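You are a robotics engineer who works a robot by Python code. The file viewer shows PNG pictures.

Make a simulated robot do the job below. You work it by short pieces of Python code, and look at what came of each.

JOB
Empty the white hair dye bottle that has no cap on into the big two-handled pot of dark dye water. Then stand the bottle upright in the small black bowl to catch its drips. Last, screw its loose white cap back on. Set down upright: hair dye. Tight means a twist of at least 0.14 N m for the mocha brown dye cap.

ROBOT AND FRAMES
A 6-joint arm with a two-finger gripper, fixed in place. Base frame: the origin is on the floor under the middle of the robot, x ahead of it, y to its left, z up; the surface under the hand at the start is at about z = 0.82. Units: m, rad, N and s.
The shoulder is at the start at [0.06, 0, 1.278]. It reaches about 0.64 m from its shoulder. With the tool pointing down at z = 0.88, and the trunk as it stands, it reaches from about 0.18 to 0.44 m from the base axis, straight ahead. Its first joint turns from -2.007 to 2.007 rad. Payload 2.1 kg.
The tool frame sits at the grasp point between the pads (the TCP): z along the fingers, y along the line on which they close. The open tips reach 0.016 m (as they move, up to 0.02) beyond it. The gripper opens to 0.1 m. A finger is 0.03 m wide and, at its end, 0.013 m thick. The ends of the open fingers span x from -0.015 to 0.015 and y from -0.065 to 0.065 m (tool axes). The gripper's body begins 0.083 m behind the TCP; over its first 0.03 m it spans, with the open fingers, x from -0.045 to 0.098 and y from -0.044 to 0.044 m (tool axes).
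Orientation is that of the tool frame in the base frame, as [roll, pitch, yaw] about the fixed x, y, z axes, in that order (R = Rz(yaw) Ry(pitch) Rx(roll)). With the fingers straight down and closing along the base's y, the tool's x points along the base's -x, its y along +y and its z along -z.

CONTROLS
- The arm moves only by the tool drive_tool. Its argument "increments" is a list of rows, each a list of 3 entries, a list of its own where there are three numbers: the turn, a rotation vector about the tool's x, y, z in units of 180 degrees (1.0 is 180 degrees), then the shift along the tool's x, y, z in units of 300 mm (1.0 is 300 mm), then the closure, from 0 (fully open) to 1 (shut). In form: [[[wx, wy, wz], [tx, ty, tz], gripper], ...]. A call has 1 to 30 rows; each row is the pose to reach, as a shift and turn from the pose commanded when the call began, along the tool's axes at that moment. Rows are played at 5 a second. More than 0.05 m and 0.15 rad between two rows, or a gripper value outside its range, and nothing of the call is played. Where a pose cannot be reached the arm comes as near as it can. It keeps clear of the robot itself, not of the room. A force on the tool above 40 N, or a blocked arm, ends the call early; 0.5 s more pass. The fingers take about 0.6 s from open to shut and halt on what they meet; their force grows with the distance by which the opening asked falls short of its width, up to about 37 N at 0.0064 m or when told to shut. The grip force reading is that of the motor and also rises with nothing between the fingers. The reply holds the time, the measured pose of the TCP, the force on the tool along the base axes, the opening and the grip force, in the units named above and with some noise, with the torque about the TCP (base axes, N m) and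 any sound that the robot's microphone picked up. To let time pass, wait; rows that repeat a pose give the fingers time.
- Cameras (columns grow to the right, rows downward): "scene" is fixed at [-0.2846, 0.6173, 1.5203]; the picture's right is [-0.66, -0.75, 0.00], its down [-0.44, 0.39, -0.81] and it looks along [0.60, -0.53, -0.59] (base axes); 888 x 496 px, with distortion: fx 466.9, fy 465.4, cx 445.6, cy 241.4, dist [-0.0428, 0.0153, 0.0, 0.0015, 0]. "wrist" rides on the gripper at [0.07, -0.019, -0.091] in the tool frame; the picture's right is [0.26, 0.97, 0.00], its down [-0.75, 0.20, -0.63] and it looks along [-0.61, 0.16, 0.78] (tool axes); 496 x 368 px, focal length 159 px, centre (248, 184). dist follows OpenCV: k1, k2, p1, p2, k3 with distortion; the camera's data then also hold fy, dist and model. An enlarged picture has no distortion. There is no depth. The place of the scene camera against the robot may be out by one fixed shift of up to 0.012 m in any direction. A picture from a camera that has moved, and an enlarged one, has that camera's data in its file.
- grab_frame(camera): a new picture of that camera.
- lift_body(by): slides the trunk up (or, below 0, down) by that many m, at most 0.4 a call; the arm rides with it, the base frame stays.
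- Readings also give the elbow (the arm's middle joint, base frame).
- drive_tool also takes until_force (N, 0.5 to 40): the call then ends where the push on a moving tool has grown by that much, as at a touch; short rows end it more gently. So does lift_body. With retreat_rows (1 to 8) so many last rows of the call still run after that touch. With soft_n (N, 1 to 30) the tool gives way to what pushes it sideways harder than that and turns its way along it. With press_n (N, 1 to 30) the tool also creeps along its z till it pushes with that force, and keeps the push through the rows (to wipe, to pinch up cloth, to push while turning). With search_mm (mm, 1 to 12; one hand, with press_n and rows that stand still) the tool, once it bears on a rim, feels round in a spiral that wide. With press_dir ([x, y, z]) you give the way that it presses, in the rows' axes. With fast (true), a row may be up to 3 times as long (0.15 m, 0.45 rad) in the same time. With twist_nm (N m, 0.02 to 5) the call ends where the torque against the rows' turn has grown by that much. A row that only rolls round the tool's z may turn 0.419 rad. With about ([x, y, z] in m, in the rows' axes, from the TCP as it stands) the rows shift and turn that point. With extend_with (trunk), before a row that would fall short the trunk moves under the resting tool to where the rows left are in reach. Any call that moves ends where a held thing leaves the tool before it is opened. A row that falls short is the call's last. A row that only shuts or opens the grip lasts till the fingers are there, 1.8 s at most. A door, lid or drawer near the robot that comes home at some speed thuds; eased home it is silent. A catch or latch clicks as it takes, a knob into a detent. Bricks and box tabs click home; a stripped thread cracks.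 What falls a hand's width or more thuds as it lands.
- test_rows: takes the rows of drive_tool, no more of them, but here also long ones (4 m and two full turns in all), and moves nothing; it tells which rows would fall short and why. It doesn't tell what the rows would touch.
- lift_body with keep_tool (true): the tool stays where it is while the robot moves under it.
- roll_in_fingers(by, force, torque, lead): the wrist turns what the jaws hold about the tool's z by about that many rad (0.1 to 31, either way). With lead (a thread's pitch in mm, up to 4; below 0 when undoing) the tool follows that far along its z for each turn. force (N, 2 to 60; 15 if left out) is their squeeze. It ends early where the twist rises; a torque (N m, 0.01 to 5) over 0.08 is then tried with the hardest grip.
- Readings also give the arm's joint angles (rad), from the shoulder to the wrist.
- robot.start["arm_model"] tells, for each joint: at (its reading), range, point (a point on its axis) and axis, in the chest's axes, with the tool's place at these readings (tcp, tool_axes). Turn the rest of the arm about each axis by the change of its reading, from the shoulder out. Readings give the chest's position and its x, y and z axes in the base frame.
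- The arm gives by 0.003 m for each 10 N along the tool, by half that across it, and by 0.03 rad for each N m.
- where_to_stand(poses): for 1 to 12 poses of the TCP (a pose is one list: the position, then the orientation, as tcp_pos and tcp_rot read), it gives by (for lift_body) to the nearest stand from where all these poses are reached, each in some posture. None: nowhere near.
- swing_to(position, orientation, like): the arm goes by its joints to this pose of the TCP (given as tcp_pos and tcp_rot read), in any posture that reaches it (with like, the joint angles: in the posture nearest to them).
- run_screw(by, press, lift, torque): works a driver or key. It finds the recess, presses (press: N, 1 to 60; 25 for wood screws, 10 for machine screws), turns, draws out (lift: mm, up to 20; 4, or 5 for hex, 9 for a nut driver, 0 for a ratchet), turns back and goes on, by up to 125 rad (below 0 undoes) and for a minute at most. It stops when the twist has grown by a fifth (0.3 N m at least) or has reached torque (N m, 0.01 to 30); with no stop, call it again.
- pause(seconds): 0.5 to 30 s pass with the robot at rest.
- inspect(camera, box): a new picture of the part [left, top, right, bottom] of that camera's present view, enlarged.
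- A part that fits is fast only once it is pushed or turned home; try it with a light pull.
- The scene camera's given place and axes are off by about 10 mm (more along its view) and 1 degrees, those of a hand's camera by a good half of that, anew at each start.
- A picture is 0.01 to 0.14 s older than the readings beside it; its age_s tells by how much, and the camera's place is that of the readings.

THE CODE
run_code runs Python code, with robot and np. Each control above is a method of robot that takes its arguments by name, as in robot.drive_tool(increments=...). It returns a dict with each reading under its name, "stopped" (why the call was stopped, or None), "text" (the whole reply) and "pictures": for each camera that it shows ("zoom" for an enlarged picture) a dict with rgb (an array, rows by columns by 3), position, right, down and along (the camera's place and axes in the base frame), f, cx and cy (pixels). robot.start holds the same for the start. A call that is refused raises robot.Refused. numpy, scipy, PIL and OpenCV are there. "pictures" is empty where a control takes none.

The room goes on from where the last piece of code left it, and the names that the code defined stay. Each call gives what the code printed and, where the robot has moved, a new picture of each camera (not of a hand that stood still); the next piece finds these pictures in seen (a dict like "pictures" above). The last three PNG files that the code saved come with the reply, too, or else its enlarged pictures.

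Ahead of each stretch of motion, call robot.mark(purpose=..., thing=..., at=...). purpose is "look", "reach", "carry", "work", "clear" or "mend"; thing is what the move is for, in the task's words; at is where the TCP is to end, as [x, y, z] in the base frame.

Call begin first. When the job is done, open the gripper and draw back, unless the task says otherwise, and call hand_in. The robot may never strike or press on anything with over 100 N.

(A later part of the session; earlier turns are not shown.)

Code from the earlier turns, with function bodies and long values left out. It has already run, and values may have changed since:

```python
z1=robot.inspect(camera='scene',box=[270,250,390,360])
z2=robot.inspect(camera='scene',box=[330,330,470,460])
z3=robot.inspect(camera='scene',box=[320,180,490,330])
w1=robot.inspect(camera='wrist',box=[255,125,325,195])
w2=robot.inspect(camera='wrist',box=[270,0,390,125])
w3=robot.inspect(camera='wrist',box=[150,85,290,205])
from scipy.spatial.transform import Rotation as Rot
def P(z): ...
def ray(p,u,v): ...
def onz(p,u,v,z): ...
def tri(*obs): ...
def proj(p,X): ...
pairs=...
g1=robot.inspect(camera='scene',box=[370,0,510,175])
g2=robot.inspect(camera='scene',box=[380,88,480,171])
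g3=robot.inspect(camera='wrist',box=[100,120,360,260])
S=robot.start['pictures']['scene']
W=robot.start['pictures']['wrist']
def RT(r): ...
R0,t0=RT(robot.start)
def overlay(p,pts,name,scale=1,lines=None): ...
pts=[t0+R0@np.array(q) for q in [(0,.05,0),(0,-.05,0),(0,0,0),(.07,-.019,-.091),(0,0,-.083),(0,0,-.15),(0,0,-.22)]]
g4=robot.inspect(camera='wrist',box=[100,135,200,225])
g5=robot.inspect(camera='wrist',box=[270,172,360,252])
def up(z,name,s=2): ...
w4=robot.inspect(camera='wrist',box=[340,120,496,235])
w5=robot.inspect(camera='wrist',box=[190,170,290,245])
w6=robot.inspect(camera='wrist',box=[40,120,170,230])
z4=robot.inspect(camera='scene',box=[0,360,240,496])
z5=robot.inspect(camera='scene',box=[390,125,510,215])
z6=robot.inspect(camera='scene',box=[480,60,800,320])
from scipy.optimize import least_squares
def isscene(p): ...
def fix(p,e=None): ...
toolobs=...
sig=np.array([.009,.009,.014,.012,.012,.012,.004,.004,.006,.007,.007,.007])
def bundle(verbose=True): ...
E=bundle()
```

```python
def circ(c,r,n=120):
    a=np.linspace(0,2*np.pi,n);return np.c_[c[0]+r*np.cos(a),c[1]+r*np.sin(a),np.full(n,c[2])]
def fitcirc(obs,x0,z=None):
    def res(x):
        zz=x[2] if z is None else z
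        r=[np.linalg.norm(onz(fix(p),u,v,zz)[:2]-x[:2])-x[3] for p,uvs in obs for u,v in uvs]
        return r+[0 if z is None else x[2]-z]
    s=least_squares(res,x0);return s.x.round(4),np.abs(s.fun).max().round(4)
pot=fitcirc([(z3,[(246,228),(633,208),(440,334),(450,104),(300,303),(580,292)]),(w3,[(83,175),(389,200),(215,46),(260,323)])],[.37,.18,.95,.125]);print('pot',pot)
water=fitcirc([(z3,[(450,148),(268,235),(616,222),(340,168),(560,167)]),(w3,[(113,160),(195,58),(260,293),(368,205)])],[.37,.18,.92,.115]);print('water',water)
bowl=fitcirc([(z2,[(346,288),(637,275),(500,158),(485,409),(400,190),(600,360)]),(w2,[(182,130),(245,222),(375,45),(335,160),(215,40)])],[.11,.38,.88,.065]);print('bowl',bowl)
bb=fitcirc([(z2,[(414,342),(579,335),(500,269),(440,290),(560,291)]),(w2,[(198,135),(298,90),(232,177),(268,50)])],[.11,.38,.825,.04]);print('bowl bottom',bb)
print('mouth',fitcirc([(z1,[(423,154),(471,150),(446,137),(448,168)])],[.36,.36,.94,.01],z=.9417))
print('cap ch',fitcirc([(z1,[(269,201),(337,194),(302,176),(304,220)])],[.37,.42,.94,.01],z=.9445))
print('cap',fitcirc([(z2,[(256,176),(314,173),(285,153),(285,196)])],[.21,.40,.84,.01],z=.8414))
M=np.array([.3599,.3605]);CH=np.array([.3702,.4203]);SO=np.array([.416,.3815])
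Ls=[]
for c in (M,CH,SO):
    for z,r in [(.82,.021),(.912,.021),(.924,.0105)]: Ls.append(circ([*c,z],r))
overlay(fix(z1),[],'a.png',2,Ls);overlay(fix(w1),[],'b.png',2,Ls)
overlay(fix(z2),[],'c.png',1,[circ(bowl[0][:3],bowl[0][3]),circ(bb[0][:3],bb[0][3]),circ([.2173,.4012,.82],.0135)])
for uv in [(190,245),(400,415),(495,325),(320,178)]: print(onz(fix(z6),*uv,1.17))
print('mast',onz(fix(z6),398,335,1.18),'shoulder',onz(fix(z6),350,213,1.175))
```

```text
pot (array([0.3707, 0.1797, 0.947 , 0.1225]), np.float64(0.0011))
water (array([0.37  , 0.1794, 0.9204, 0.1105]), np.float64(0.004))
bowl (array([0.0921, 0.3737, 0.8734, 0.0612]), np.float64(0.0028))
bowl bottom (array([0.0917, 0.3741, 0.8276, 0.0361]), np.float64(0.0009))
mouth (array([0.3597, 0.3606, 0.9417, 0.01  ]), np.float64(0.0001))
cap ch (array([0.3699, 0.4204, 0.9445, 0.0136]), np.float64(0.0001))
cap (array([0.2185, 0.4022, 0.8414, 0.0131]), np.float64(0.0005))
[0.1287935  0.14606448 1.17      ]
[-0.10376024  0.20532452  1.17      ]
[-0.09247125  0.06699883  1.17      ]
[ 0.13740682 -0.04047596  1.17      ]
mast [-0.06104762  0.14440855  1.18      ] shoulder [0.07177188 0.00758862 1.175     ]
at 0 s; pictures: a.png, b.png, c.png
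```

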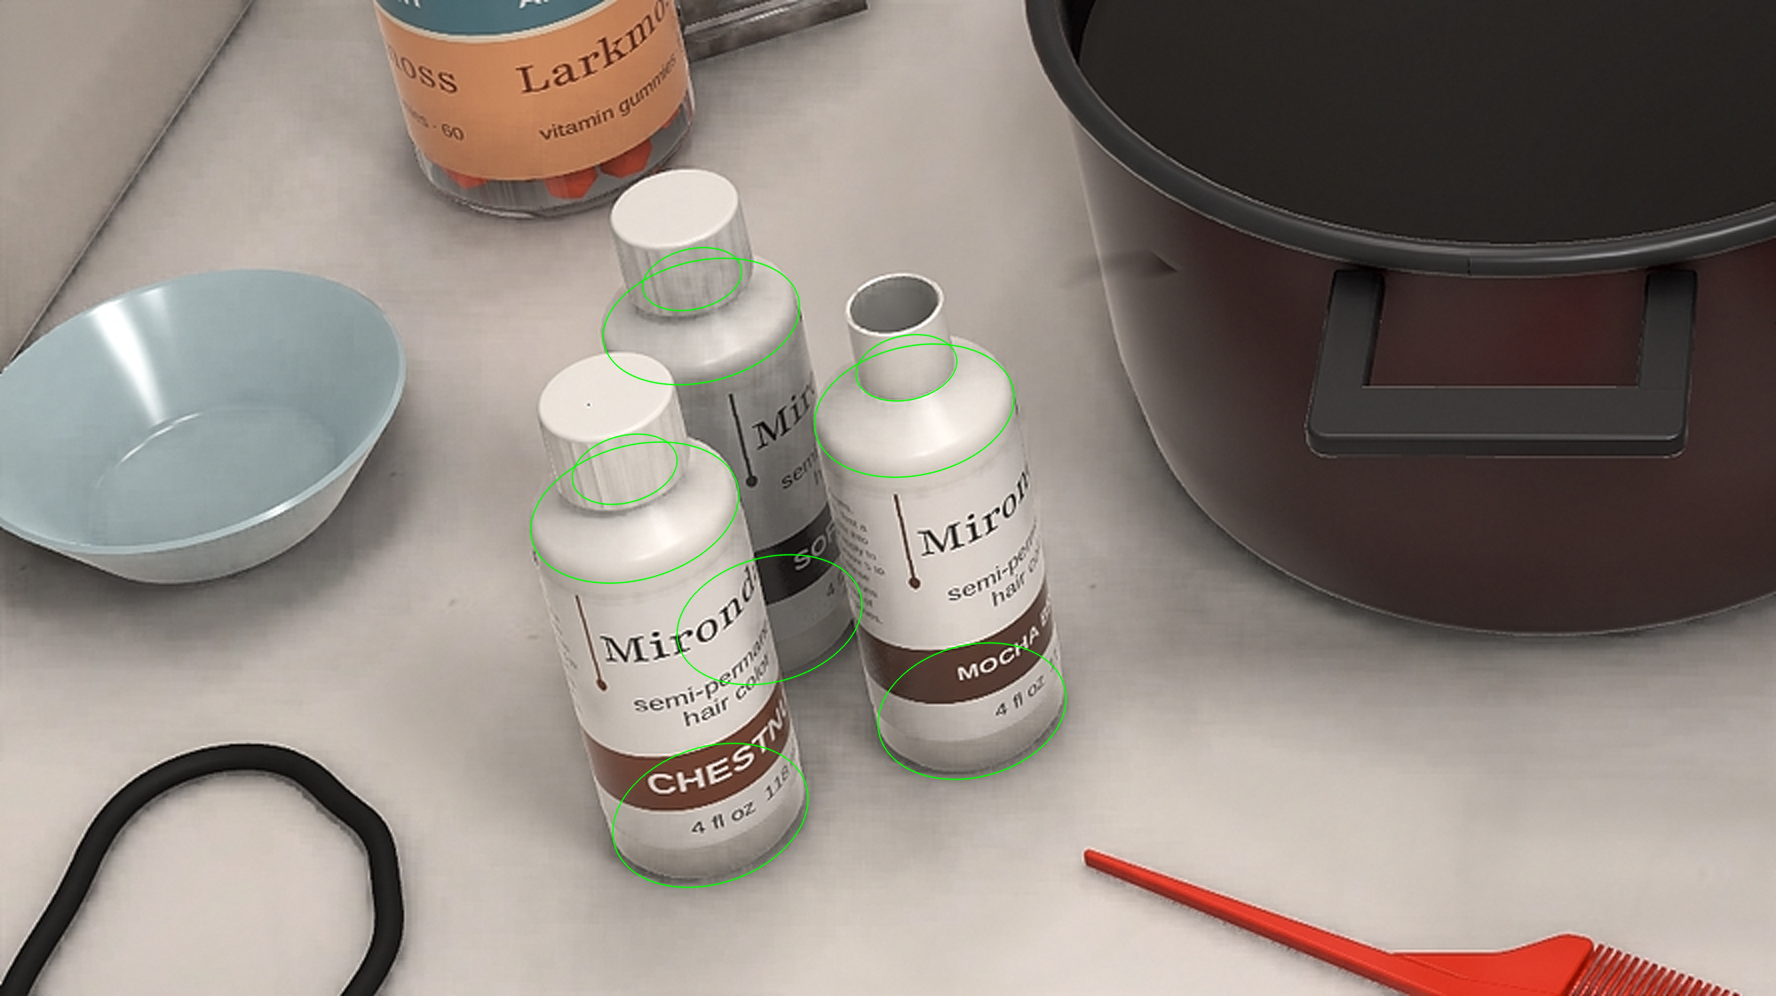

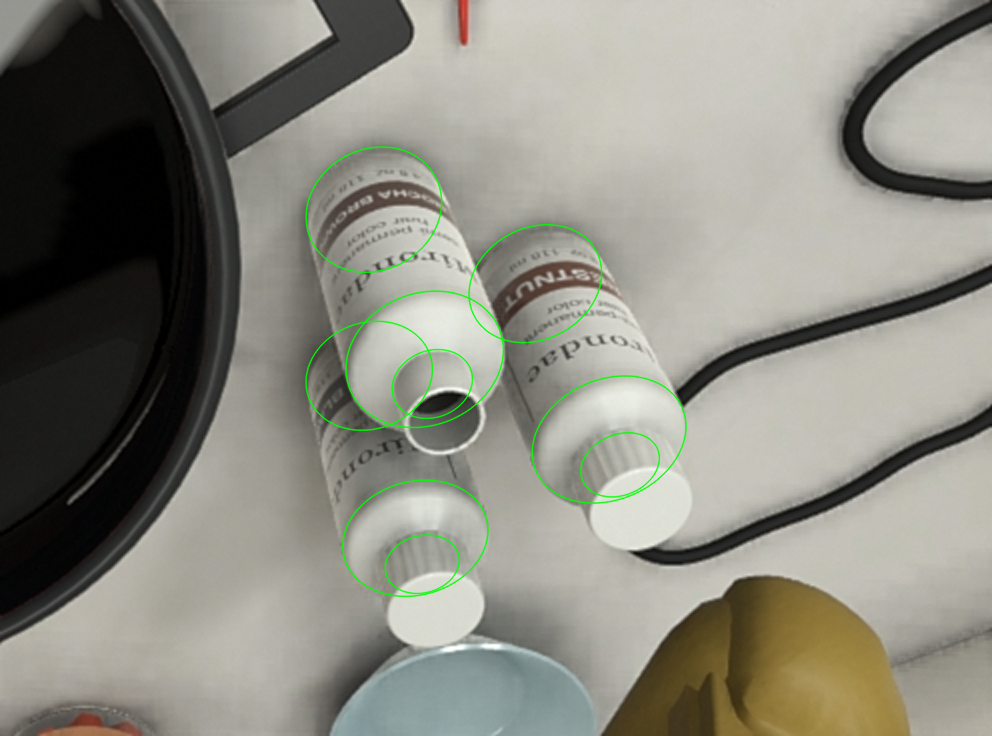

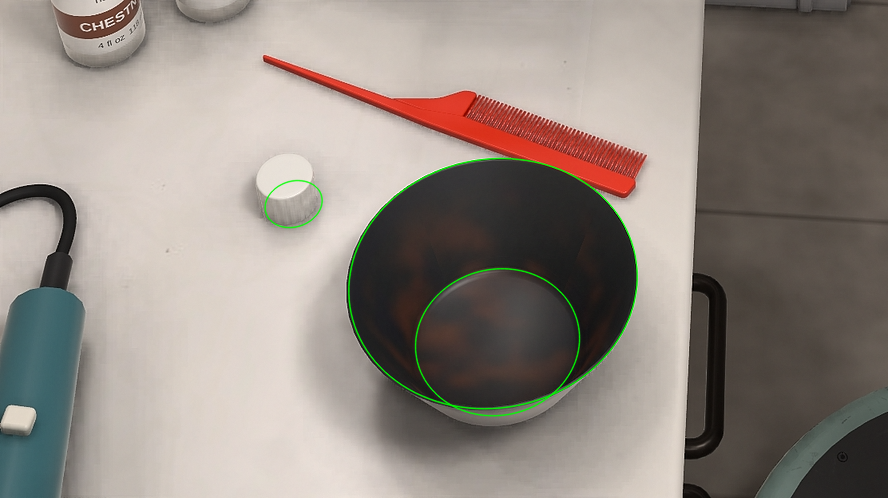

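```python
AM=robot.start['arm_model'];Q0=np.array(AM['at']);PT=np.array(AM['point']);AX=np.array(AM['axis']);RG=np.array(AM['range'])
J=[0,1,3,4,5,6]
def fk(q,cz,full=False):
    R=np.eye(3);t=np.zeros(3);pts={}
    for i in J:
        pts[i]=R@PT[i]+t
        Ri=Rot.from_rotvec(AX[i]/np.linalg.norm(AX[i])*(q[i]-Q0[i])).as_matrix()
        t=t+R@(PT[i]-Ri@PT[i]);R=R@Ri
    c=np.array([-.0009,.001,cz])
    out=(R@np.array(AM['tool_axes']).T,R@np.array(AM['tcp'])+t+c)
    return out+({k:v+c for k,v in pts.items()},) if full else out
def ik(R,t,cz,q0):
    def res(x):
        q=np.zeros(7);q[J]=x;Rr,tr=fk(q,cz)
        return np.r_[tr-t,.2*Rot.from_matrix(R.T@Rr).as_rotvec()]
    s=least_squares(res,np.clip(np.array(q0)[J],RG[J,0]+1e-3,RG[J,1]-1e-3),bounds=(RG[J,0],RG[J,1]))
    q=np.zeros(7);q[J]=s.x;return q,np.linalg.norm(s.fun)
def ori(h,th,roll=0):
    # heading h, dip th (deg); roll 0 = camera underneath
    h,th=np.radians([h,th])
    z=np.array([np.cos(h)*np.cos(th),np.sin(h)*np.cos(th),-np.sin(th)]);y=np.array([-np.sin(h),np.cos(h),0])
    return np.array([np.cross(y,z),y,z]).T@Rot.from_euler('z',roll,degrees=True).as_matrix()
def pose(R,t): return list(map(float,t))+list(map(float,Rot.from_matrix(R).as_euler('xyz')))
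BW=np.array([.092,.374]);POT=np.array([.3707,.1797])
for cz in (1.04,1.08,1.12,1.16):
    print('cz',cz)
    for th in (28,35):
        q,e=ik(ori(-8,th),np.r_[M,.888],cz,Q0);print(' grasp',th,q.round(2),round(e,4))
    for r,ph in ((0,30),(-60,25),(-120,10),(-180,-5)):
        q,e=ik(ori(-20,ph,r),np.r_[POT+[-.01,0],1.035],cz,q);print(' pour',r,q.round(2),round(e,4))
    for h in (0,20,50,80,110,140):
        q,e=ik(ori(h,32),np.r_[BW,.894],cz,Q0);print(' place',h,q.round(2),round(e,4),fk(q,cz,True)[2][5].round(3))
for th in (28,35):
  print('grasp',th,robot.where_to_stand(poses=[pose(ori(-8,th),np.r_[M,.888])])['text'])
  for h in (-10,0,20,50,80,110,140):
    print(h,robot.where_to_stand(poses=[pose(ori(h,th),np.r_[BW,.894])])['text'])
```

```text
cz 1.04
 grasp 28 [-1.3   1.26  0.    0.9  -1.21  1.2   2.06] 0.0
 grasp 35 [-1.26  1.2   0.    0.9  -1.09  1.15  1.94] 0.0
 pour 0 [-1.11  0.3   0.    1.91 -1.19  1.18  2.1 ] 0.0
 pour -60 [-1.14  0.33  0.    1.95 -1.28  1.23  1.16] 0.0
 pour -120 [-1.2   0.49  0.    2.03 -1.48  1.42  0.41] 0.0
 pour -180 [-1.21  0.7   0.    2.03 -1.62  1.65 -0.41] 0.0
 place 0 [-1.95  1.22  0.    0.89 -0.9   1.58  2.22] 0.0022 [-0.092  0.375  1.011]
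 place 20 [-1.95  0.89  0.    1.56 -1.14  1.15  2.37] 0.0138 [-0.068  0.316  1.017]
 place 50 [-1.93  0.66  0.    2.18  1.26 -0.89 -0.34] 0.0 [-0.028  0.231  1.011]
 place 80 [-1.57  0.56  0.    2.49  0.18 -0.93 -0.02] 0.0 [0.06  0.19  1.011]
 place 110 [-1.12  0.61  0.    2.32  2.22  0.88 -2.95] 0.0 [0.156 0.199 1.011]
 place 140 [-0.96  0.81  0.    1.79  1.33  1.05 -2.51] 0.0 [0.235 0.254 1.011]
cz 1.08
 grasp 28 [-1.3   1.41  0.    0.78 -1.23  1.19  2.09] 0.0
 grasp 35 [-1.26  1.34  0.    0.82 -1.11  1.12  2.  ] 0.0
 pour 0 [-1.11  0.4   0.    1.98 -1.26  1.13  2.28] 0.0
 pour -60 [-1.14  0.44  0.    2.01 -1.34  1.19  1.34] 0.0
 pour -120 [-1.2   0.63  0.    2.04 -1.51  1.41  0.57] 0.0
 pour -180 [-1.21  0.86  0.    1.99 -1.61  1.65 -0.29] 0.0
 place 0 [-1.95  1.35  0.    0.81 -0.9   1.54  2.26] 0.0022 [-0.092  0.375  1.011]
 place 20 [-1.95  1.03  0.    1.52 -1.18  1.11  2.46] 0.0138 [-0.069  0.316  1.017]
 place 50 [-1.93  0.84  0.    2.13  1.16 -0.94 -0.19] 0.0 [-0.028  0.231  1.011]
 place 80 [-1.57  0.78  0.    2.44  0.16 -1.09  0.01] 0.0 [0.06  0.19  1.011]
 place 110 [-1.12  0.8   0.    2.28 -0.83 -0.97  0.05] 0.0 [0.156 0.199 1.011]
 place 140 [-0.96  0.96  0.    1.75  1.39  1.03 -2.63] 0.0 [0.235 0.254 1.011]
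cz 1.12
 grasp 28 [-1.3   1.64  0.    0.5  -1.21  1.21  2.04] 0.0
 grasp 35 [-1.26  1.52  0.    0.64 -1.11  1.12  2.  ] 0.0
 pour 0 [-1.11  0.52  0.    2.02 -1.34  1.08  2.45] 0.0
 pour -60 [-1.14  0.58  0.    2.03 -1.41  1.16  1.51] 0.0
 pour -120 [-1.2   0.79  0.    2.01 -1.53  1.4   0.7 ] 0.0
 pour -180 [-1.21  1.03  0.    1.92 -1.6   1.65 -0.2 ] 0.0
 place 0 [-1.95  1.54  0.    0.62 -0.9   1.54  2.26] 0.0022 [-0.092  0.375  1.011]
 place 20 [-1.95  1.18  0.    1.44 -1.21  1.08  2.53] 0.0138 [-0.069  0.316  1.017]
 place 50 [-1.93  1.02  0.    2.05  1.1  -0.98 -0.08] 0.0 [-0.028  0.231  1.011]
 place 80 [-1.57  0.99  0.    2.34  0.16 -1.21  0.04] 0.0 [0.06  0.19  1.011]
 place 110 [-1.12  1.    0.    2.19 -0.78 -1.04 -0.04] 0.0 [0.156 0.199 1.011]
 place 140 [-0.96  1.12  0.    1.66  1.44  1.02 -2.72] 0.0 [0.235 0.254 1.011]
cz 1.16
 grasp 28 [-1.29  1.83  0.    0.28 -1.21  1.19  2.02] 0.0079
 grasp 35 [-1.26  1.78  0.    0.28 -1.07  1.15  1.91] 0.0035
 pour 0 [-1.11  0.67  0.    2.03 -1.42  1.05  2.62] 0.0
 pour -60 [-1.14  0.73  0.    2.02 -1.47  1.14  1.66] 0.0
 pour -120 [-1.2   0.95  0.    1.95 -1.55  1.4   0.81] 0.0
 pour -180 [-1.21  1.2   0.    1.81 -1.59  1.66 -0.14] 0.0
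 place 0 [-1.95  1.79  0.    0.28 -0.9   1.58  2.19] 0.0048 [-0.09   0.37   1.014]
 place 20 [-1.95  1.34  0.    1.31 -1.23  1.07  2.58] 0.0138 [-0.069  0.316  1.017]
 place 50 [-1.93  1.2   0.    1.94  1.06 -1.01 -0.01] 0.0 [-0.028  0.231  1.011]
 place 80 [-1.57  1.19  0.    2.22  0.15 -1.28  0.05] 0.0 [0.06  0.19  1.011]
 place 110 [-1.12  1.19  0.    2.07 -0.76 -1.09 -0.09] 0.0 [0.156 0.199 1.011]
 place 140 [-0.96  1.28  0.    1.55 -1.68 -1.01  0.37] 0.0 [0.235 0.254 1.011]
grasp 28 by: -0.3
-10 by: None
0 by: None
20 by: None
50 by: -0.4
80 by: 0.0
110 by: -0.2
140 by: -0.2
grasp 35 by: None
-10 by: None
0 by: None
20 by: None
50 by: -0.1
80 by: 0.0
110 by: 0.0
140 by: -0.2
at 0 s; pictures: scene, wrist
```

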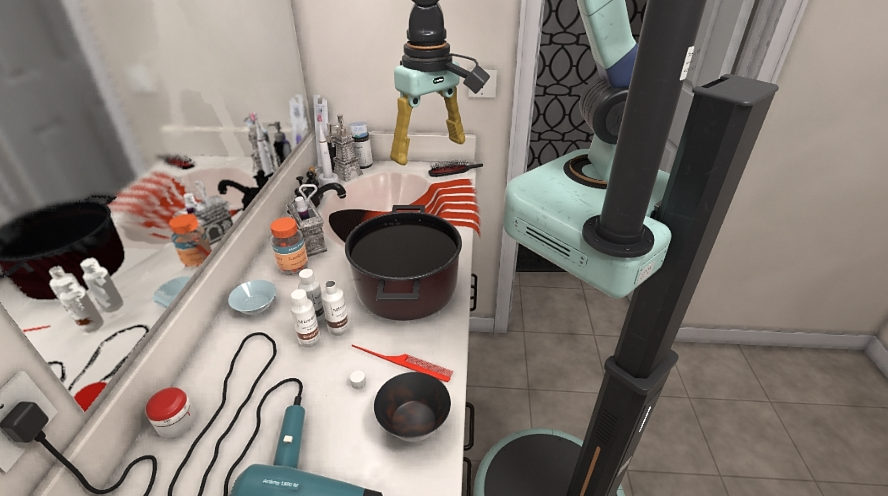

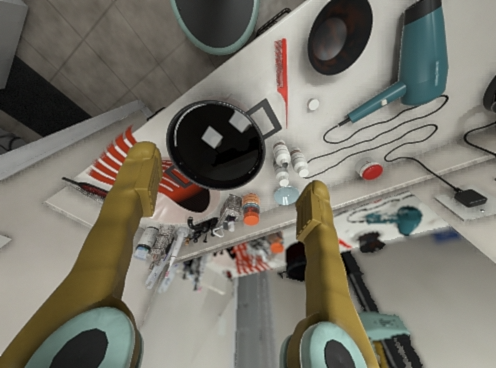

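```python
def box(R,t,x,y,z):
    L=[]
    for zz in z: L.append([t+R@np.array([a,b,zz]) for a,b in [(x[0],y[0]),(x[1],y[0]),(x[1],y[1]),(x[0],y[1]),(x[0],y[0])]])
    for a in x:
        for b in y: L.append([t+R@np.array([a,b,zz]) for zz in z])
    return L
Ls=box(R0,t0,(-.024,.024),(-.05,.05),(-.085,-.12))+[circ(t0+[0,0,.16],.035)]+box(R0,t0,(.06,.098),(-.044,0),(-.083,-.12))
overlay(fix(g1),[],'a.png',2,Ls)
print('pad distal', R0.T@(tri((fix(g2),614,311),(fix(g4),543/2,168/2))[0]-t0), 'prox rib',R0.T@(tri((fix(g2),585,219),(fix(g4),497/2,458/2))[0]-t0))
Ls=[]
for s in(1,-1):
    Ls.append([t0+R0@np.array(q) for q in [(.015,s*.065,.012),(-.015,s*.065,.012),(-.015,s*.052,.016),(.015,s*.052,.016),(.015,s*.065,.012)]])
overlay(fix(g2),pts,'b.png',1,Ls);overlay(fix(g3),pts[:3],'c.png',2,Ls)
for th in (24,28,30,32):
  for h in (-4,-8,-11):
    print(th,h,robot.where_to_stand(poses=[pose(ori(h,th),np.r_[M,.888+.238])])['text'])
```

```text
pad distal [ 0.01002415 -0.05189014  0.00664078] prox rib [ 0.00784614 -0.04310757 -0.02056662]
24 -4 by: 0.0
24 -8 by: None
24 -11 by: None
28 -4 by: 0.0
28 -8 by: None
28 -11 by: None
30 -4 by: 0.0
30 -8 by: None
30 -11 by: None
32 -4 by: 0.0
32 -8 by: None
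32 -11 by: None
at 0 s; pictures: scene, wrist, a.png, b.png, c.png
```

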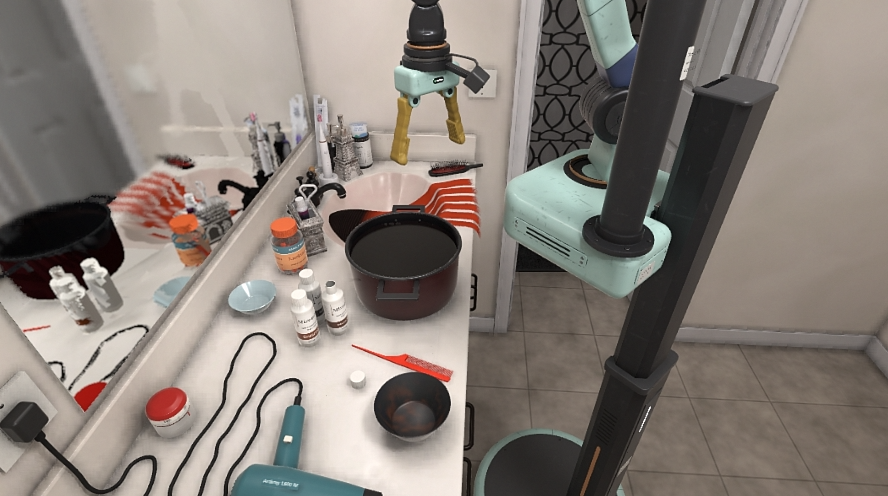

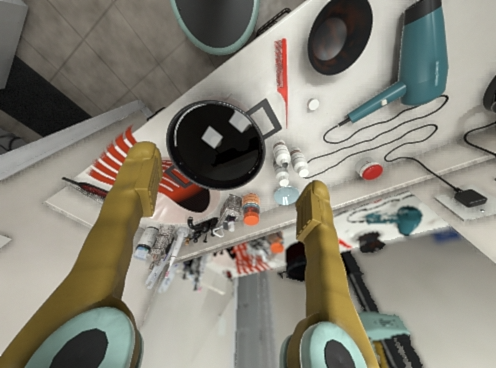

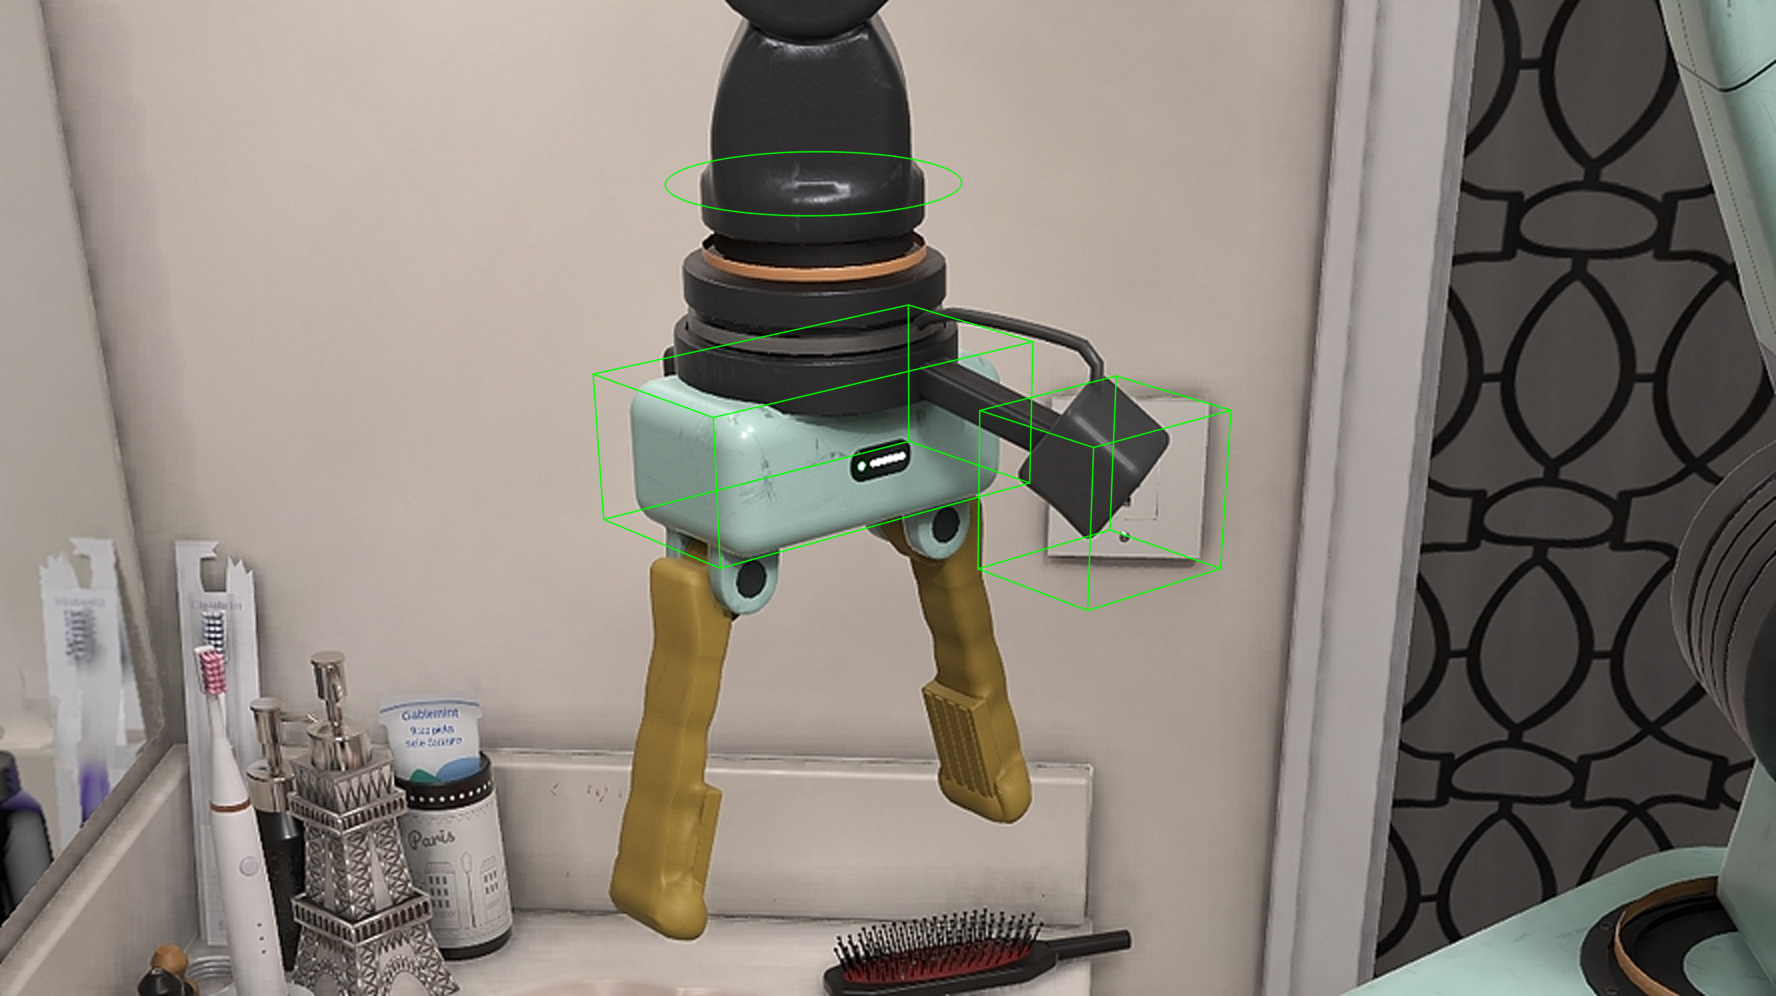

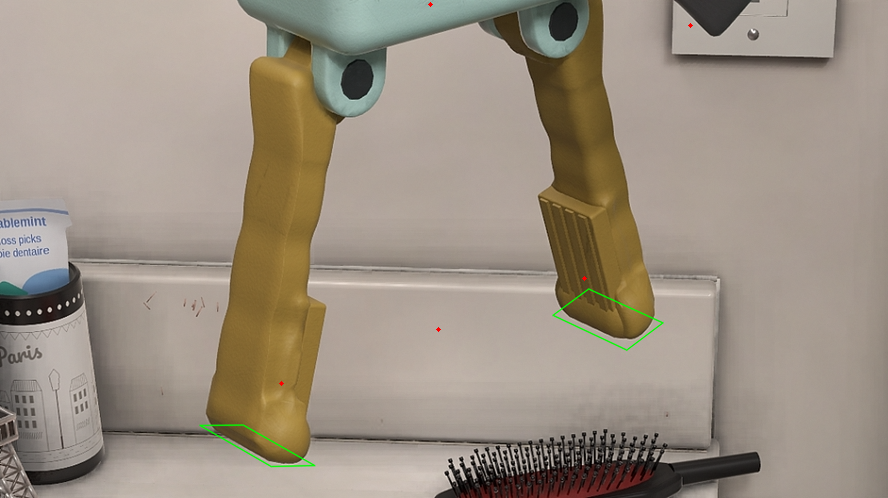

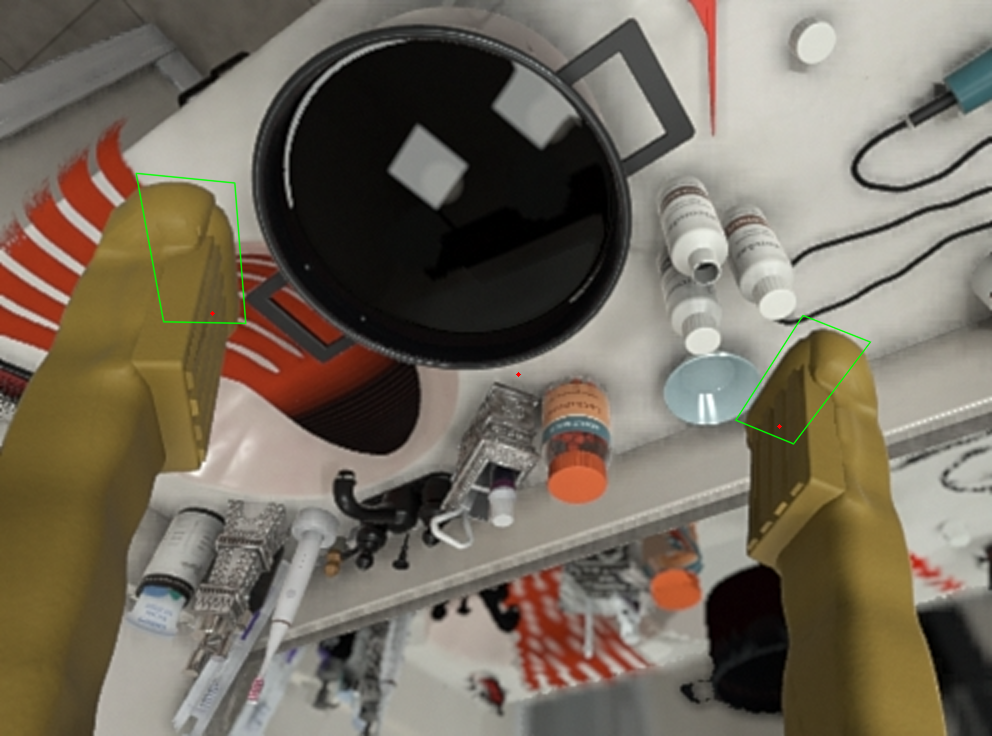

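```python
cur={'R':ori(0,90),'t':np.array([.2339-.0009,.2137+.001,1.2782-.0505]),'g':0.0}
def mkrows(path,base=None):
    Rb,tb=(cur['R'],cur['t']) if base is None else base
    return [[(Rot.from_matrix(Rb.T@R).as_rotvec()/np.pi).tolist(),(Rb.T@(t-tb)/.3).tolist(),float(g)] for R,t,g in path]
for h in (-4,-6,-8,-10,-12):
    path=[(ori(h*s,90-60*s),cur['t']*(1-s)+s*np.r_[M,.888+.258],.5) for s in np.linspace(.1,1,10)]
    print(h,robot.test_rows(increments=mkrows(path))['text'])
CAP=np.array([.218,.402])
for th in (90,86,83,80,77):
    path=[(ori(68*s,90-(90-th)*s),cur['t']*(1-s)+s*np.r_[CAP,.838+.24],.5) for s in np.linspace(.1,1,10)]
    print('cap',th,robot.test_rows(increments=mkrows(path))['text'])
```

```text
-4 every row is in reach
-6 every row is in reach
-8 every row is in reach
-10 every row is in reach
-12 every row is in reach
cap 90 would fall short: row 10 (row 10: the arm is stretched; short by 0.011 m and 0.052 rad; no clear posture reaches the last pose from here; it does with the tool turned by [0.244, 0.105, 0.0] rad about the base axes; with extend_with the robot looks for a place from which the rows are in reach)
cap 86 every row is in reach
cap 83 every row is in reach
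cap 80 every row is in reach
cap 77 every row is in reach
at 0 s; pictures: scene, wrist
```

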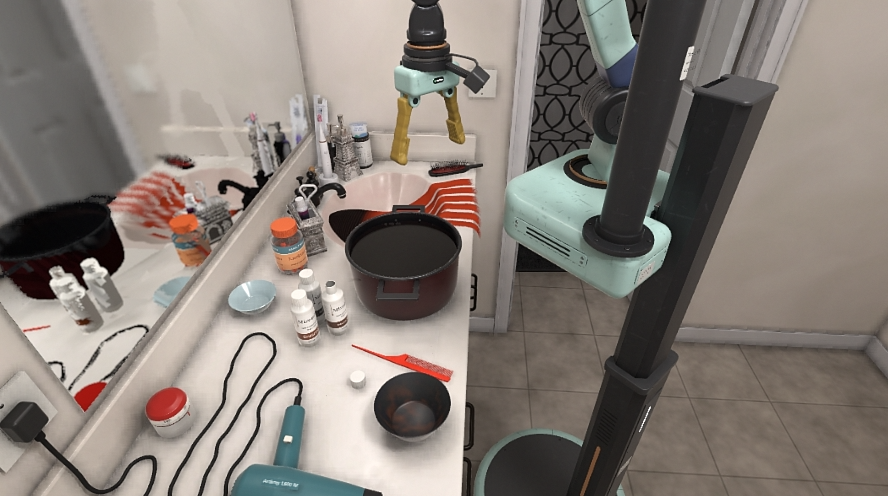

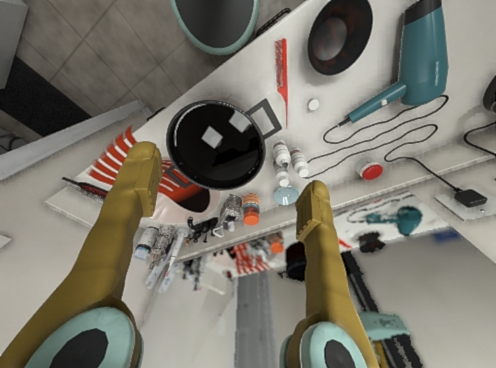

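```python
from scipy.interpolate import PchipInterpolator
H,TH=-9,30
G=np.r_[M,.886];Rg=ori(H,TH)
CZ=1.03;dz=np.array([0,0,1.2782-CZ])
keys=[(H,TH,0,G-.075*Rg[:,2]),(H,TH,0,G),(H,TH,0,G+[-.02,0,.06]),(H+2,TH,0,G+[-.025,-.015,.15]),(-15,TH,0,np.r_[POT+[.005,0],1.04]),(-15,26,-60,np.r_[POT+[0,-.045],1.03]),(-15,12,-120,np.r_[POT+[0,-.045],1.03]),(-15,-8,-180,np.r_[POT+[.005,-.005],1.04]),
(-15,20,-90,np.r_[POT+[0,-.045],1.03]),(-10,TH,0,np.r_[POT,1.04]),(15,TH,0,np.r_[.27,.33,1.04]),(45,TH,0,np.r_[.15,.385,1.0]),(58,TH,0,np.r_[BW,.97]),(58,TH,0,np.r_[BW,.892])]
q=Q0.copy();prev=(0,90,0,cur['t']-dz)
for k in keys:
    for s in np.linspace(.1,1,10):
        a=[prev[i]*(1-s)+k[i]*s for i in range(4)]
        q,e=ik(ori(*a[:3]),a[3],CZ,q)
    print(k[:3],k[3].round(3),q.round(2),round(e,4),fk(q,CZ,True)[2][5].round(3));prev=k
print(robot.test_rows(increments=mkrows([(ori(*k[:3]),k[3]+dz,.55) for k in keys]))['text'])
```

```text
(-9, 30, 0) [0.296 0.371 0.924] [-1.45  1.12  0.    0.93 -1.08  1.37  2.  ] 0.0 [0.108 0.4   1.033]
(-9, 30, 0) [0.36  0.36  0.886] [-1.29  1.24  0.    0.86 -1.16  1.22  1.99] 0.0 [0.172 0.39  0.996]
(-9, 30, 0) [0.34  0.36  0.946] [-1.34  1.05  0.    0.95 -1.11  1.3   1.91] 0.0 [0.152 0.39  1.056]
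(-7, 30, 0) [0.335 0.346 1.036] [-1.34  0.78  0.    1.03 -1.08  1.36  1.72] 0.0 [0.146 0.369 1.146]
(-15, 30, 0) [0.376 0.18  1.04 ] [-1.04  0.23  0.    1.92 -1.23  1.09  2.  ] 0.0 [0.192 0.229 1.15 ]
(-15, 26, -60) [0.371 0.135 1.03 ] [-0.99  0.11  0.    2.22 -1.43  1.04  1.17] 0.0 [0.18  0.186 1.127]
(-15, 12, -120) [0.371 0.135 1.03 ] [-1.07  0.27  0.    2.33 -1.67  1.27  0.49] 0.0 [0.163 0.19  1.076]
(-15, -8, -180) [0.376 0.175 1.04 ] [-1.14  0.64  0.    2.14 -1.78  1.64 -0.36] 0.0 [0.165 0.231 1.009]
(-15, 20, -90) [0.371 0.135 1.03 ] [-1.03  0.17  0.    2.28 -1.54  1.13  0.82] 0.0 [0.171 0.188 1.105]
(-10, 30, 0) [0.371 0.18  1.04 ] [-1.04  0.16  0.    2.03 -1.29  1.01  2.  ] 0.0 [0.183 0.213 1.15 ]
(15, 30, 0) [0.27 0.33 1.04] [-1.48  0.3   0.    1.82 -1.25  1.02  1.93] 0.0 [0.086 0.281 1.15 ]
(45, 30, 0) [0.15  0.385 1.   ] [-1.74  0.28  0.    2.07 -1.57  0.79  2.19] 0.0 [0.015 0.25  1.11 ]
(58, 30, 0) [0.092 0.374 0.97 ] [-1.88  0.27  0.    2.29 -1.86  0.76  2.49] 0.0 [-0.009  0.212  1.08 ]
(58, 30, 0) [0.092 0.374 0.892] [-1.88  0.61  0.    2.32 -2.15  0.92  2.93] 0.0 [-0.009  0.212  1.002]
every row is in reach
at 0 s; pictures: scene, wrist
```

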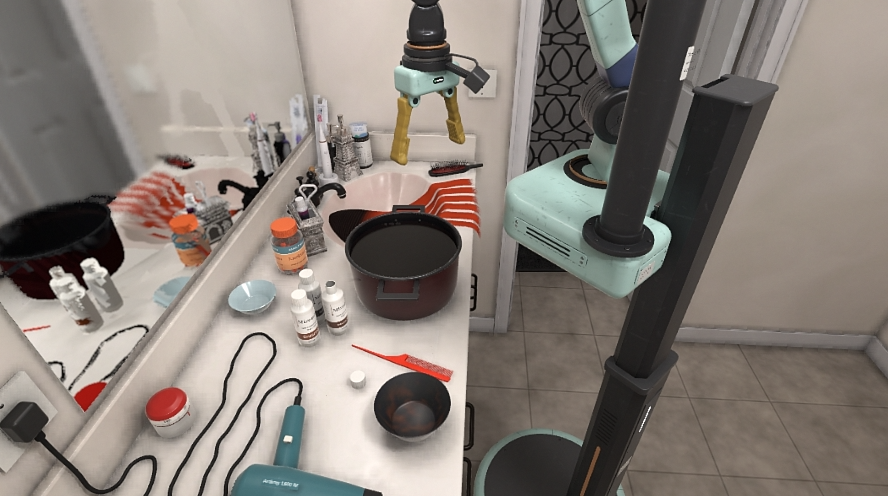

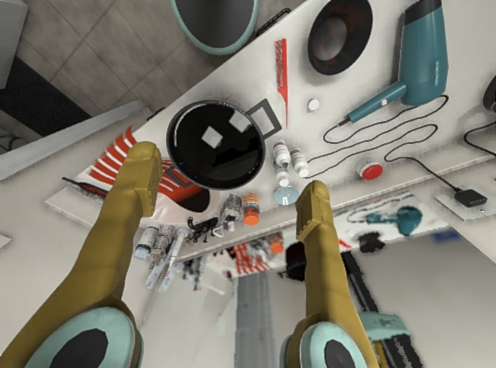

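```python
def ease(n): 
    s=np.arange(1,n+1)/n;return s*s*(3-2*s)
def go(path,**kw):
    global last
    last=robot.drive_tool(increments=mkrows(path),**kw)
    if last['stopped'] is None: cur.update(R=path[-1][0],t=path[-1][1].copy(),g=path[-1][2])
    else:
        R,t=RT(last);cur.update(R=R,t=t,g=path[-1][2])
    print(last['text']);R,t=RT(last)
    print('err mm',((t-path[-1][1])*1e3).round(1),'deg',np.degrees(Rot.from_matrix(R@path[-1][0].T).as_rotvec()).round(2))
    return last
cur.update(R=R0,t=t0.copy())
PRE=G-.075*Rg[:,2]
robot.mark(purpose='reach',thing='white hair dye bottle with no cap',at=G.tolist())
a=cur['t'].copy()
path=[(ori(H*s,90-(90-TH)*s),a*(1-s)+s*(PRE+dz),.53*min(1,s*1.5)) for s in ease(13)]
r=go(path)
```

```text
time: 3.1
tcp_pos: [0.2953, 0.3703, 1.171]
tcp_rot: [-3.14, 1.051, 2.983]
wrist_force: [0.1, 0.1, 0.4]
torque: [0.0, 0.01, 0.05]
width: 0.0467
finger_force: 0.0
joint angles: [-1.456, 1.127, 0.0, 0.908, -1.08, 1.382, 2.0]
elbow: [0.0844, 0.2098, 1.3424]
joints allow a turn about the tool's z of: [0.873, -4.887]
trunk travel left (down, up): [-0.913, 0.077]
chest position: [-0.001, 0.001, 1.2782]
chest axes: [[1.0, 0.0, 0.0001], [0.0, 1.0, -0.0002], [-0.0001, 0.0002, 1.0]]
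err mm [-0.4 -0.4 -0.7] deg [-0.08 -0.21 -0.17]
at 3 s; pictures: scene, wrist
```

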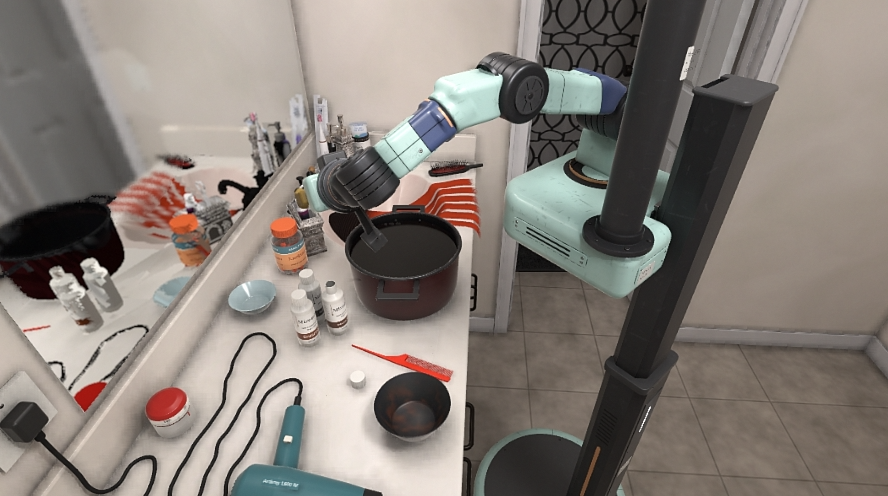

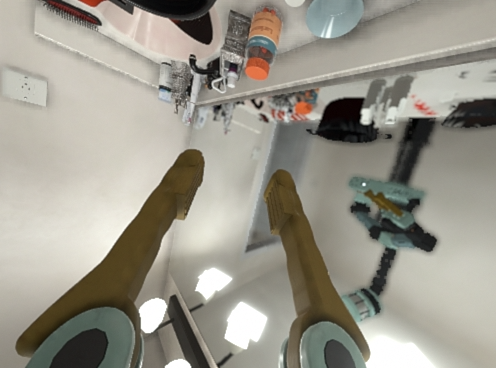

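```python
r1=r
v1=robot.inspect(camera='wrist',box=[190,0,320,96])
v2=robot.inspect(camera='wrist',box=[0,0,150,111])
v3=robot.inspect(camera='wrist',box=[160,135,310,246])
up(v1,'a.png');up(v2,'b.png');up(v3,'c.png')
print(proj(fix(v1),[.6117,.3379,.942])*2,proj(fix(v1),[.6515,.2756,.9661])*2,proj(fix(v2),[.7233,-.3673,.9241])*2)
```

```text
[509.01104008 558.37360345] [318.23652699 651.55372116] [224.92009333 220.4887981 ]
at 3 s; pictures: a.png, b.png, c.png
```

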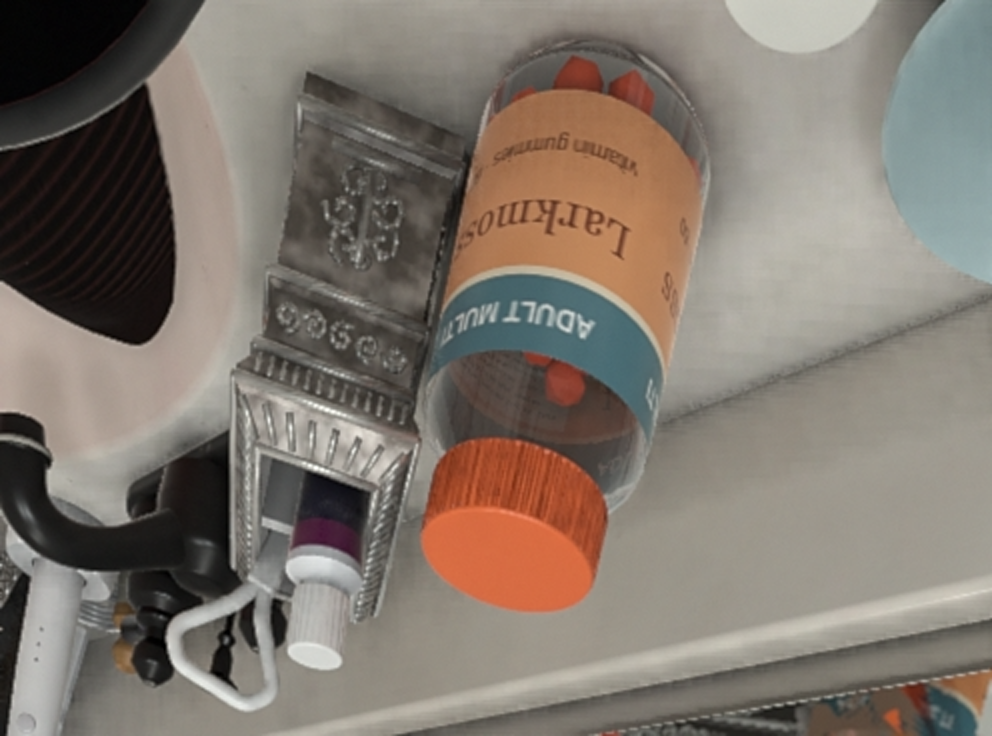

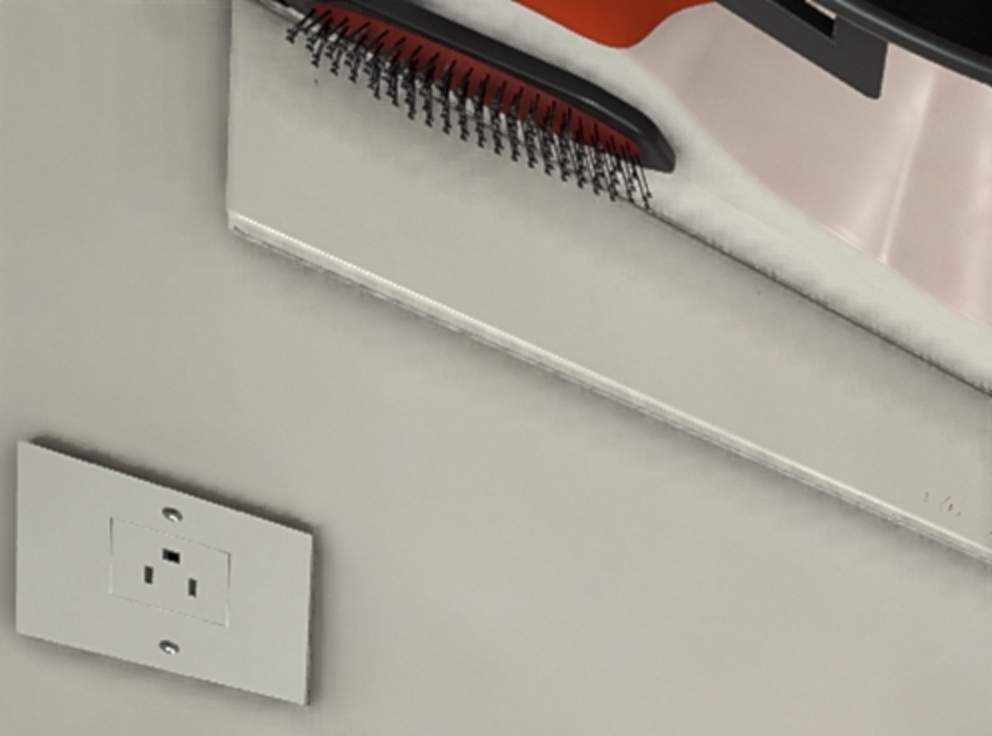

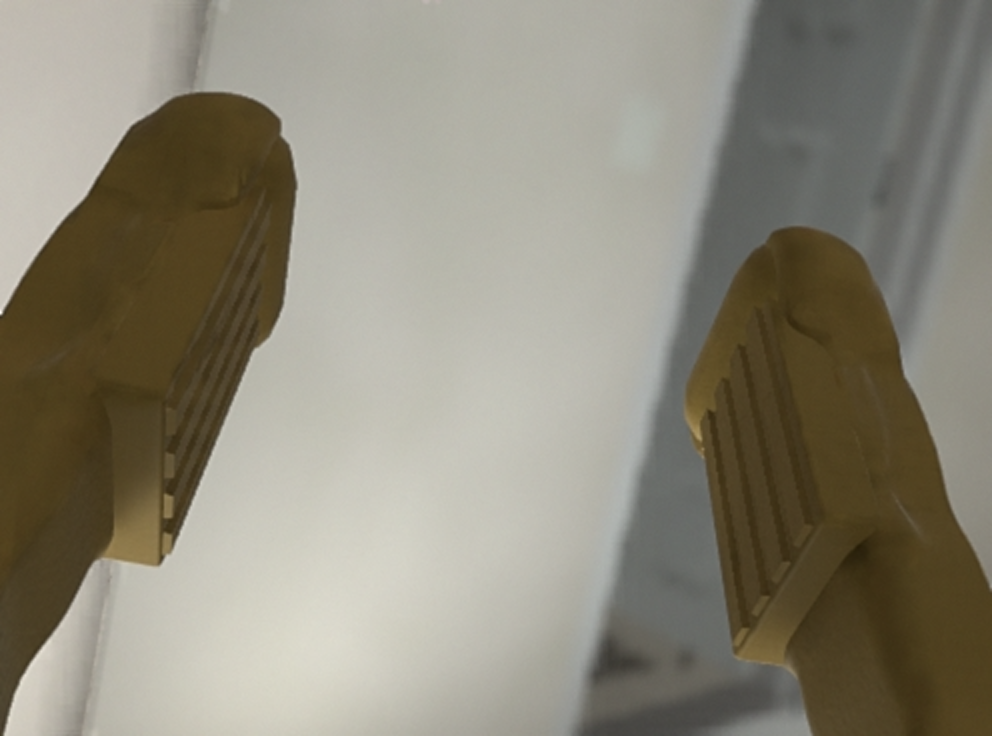

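```python
r=robot.lift_body(by=-0.24);print(r['text'])
cur['t']=cur['t']+[0,0,-.24];r2=r
v4=robot.inspect(camera='wrist',box=[130,20,370,198])
v5=robot.inspect(camera='wrist',box=[170,120,330,239])
s4=robot.inspect(camera='scene',box=[265,250,465,400])
Ls=[]
for c in (M,CH,SO):
    for z,rr in [(.82,.021),(.87,.021),(.91,.021),(.924,.0102),(.9417,.01)]: Ls.append(circ([*c,z],rr))
overlay(fix(v4),[],'a.png',2,Ls);overlay(fix(v5),[],'b.png',2,Ls);up(s4,'c.png',1)
```

```text
time: 7.0
tcp_pos: [0.2953, 0.3708, 0.933]
tcp_rot: [3.139, 1.049, 2.982]
wrist_force: [0.0, -0.4, 0.3]
torque: [0.01, -0.01, 0.0]
width: 0.0467
finger_force: 0.2
joint angles: [-1.454, 1.119, 0.0, 0.918, -1.082, 1.379, 2.002]
elbow: [0.086, 0.2076, 1.1077]
trunk travel left (down, up): [-0.673, 0.317]
chest position: [0.0, 0.0004, 1.0395]
chest axes: [[1.0, 0.0, 0.0], [0.0, 1.0, -0.0002], [0.0, 0.0002, 1.0]]
at 7 s; pictures: scene, wrist, a.png, b.png, c.png
```

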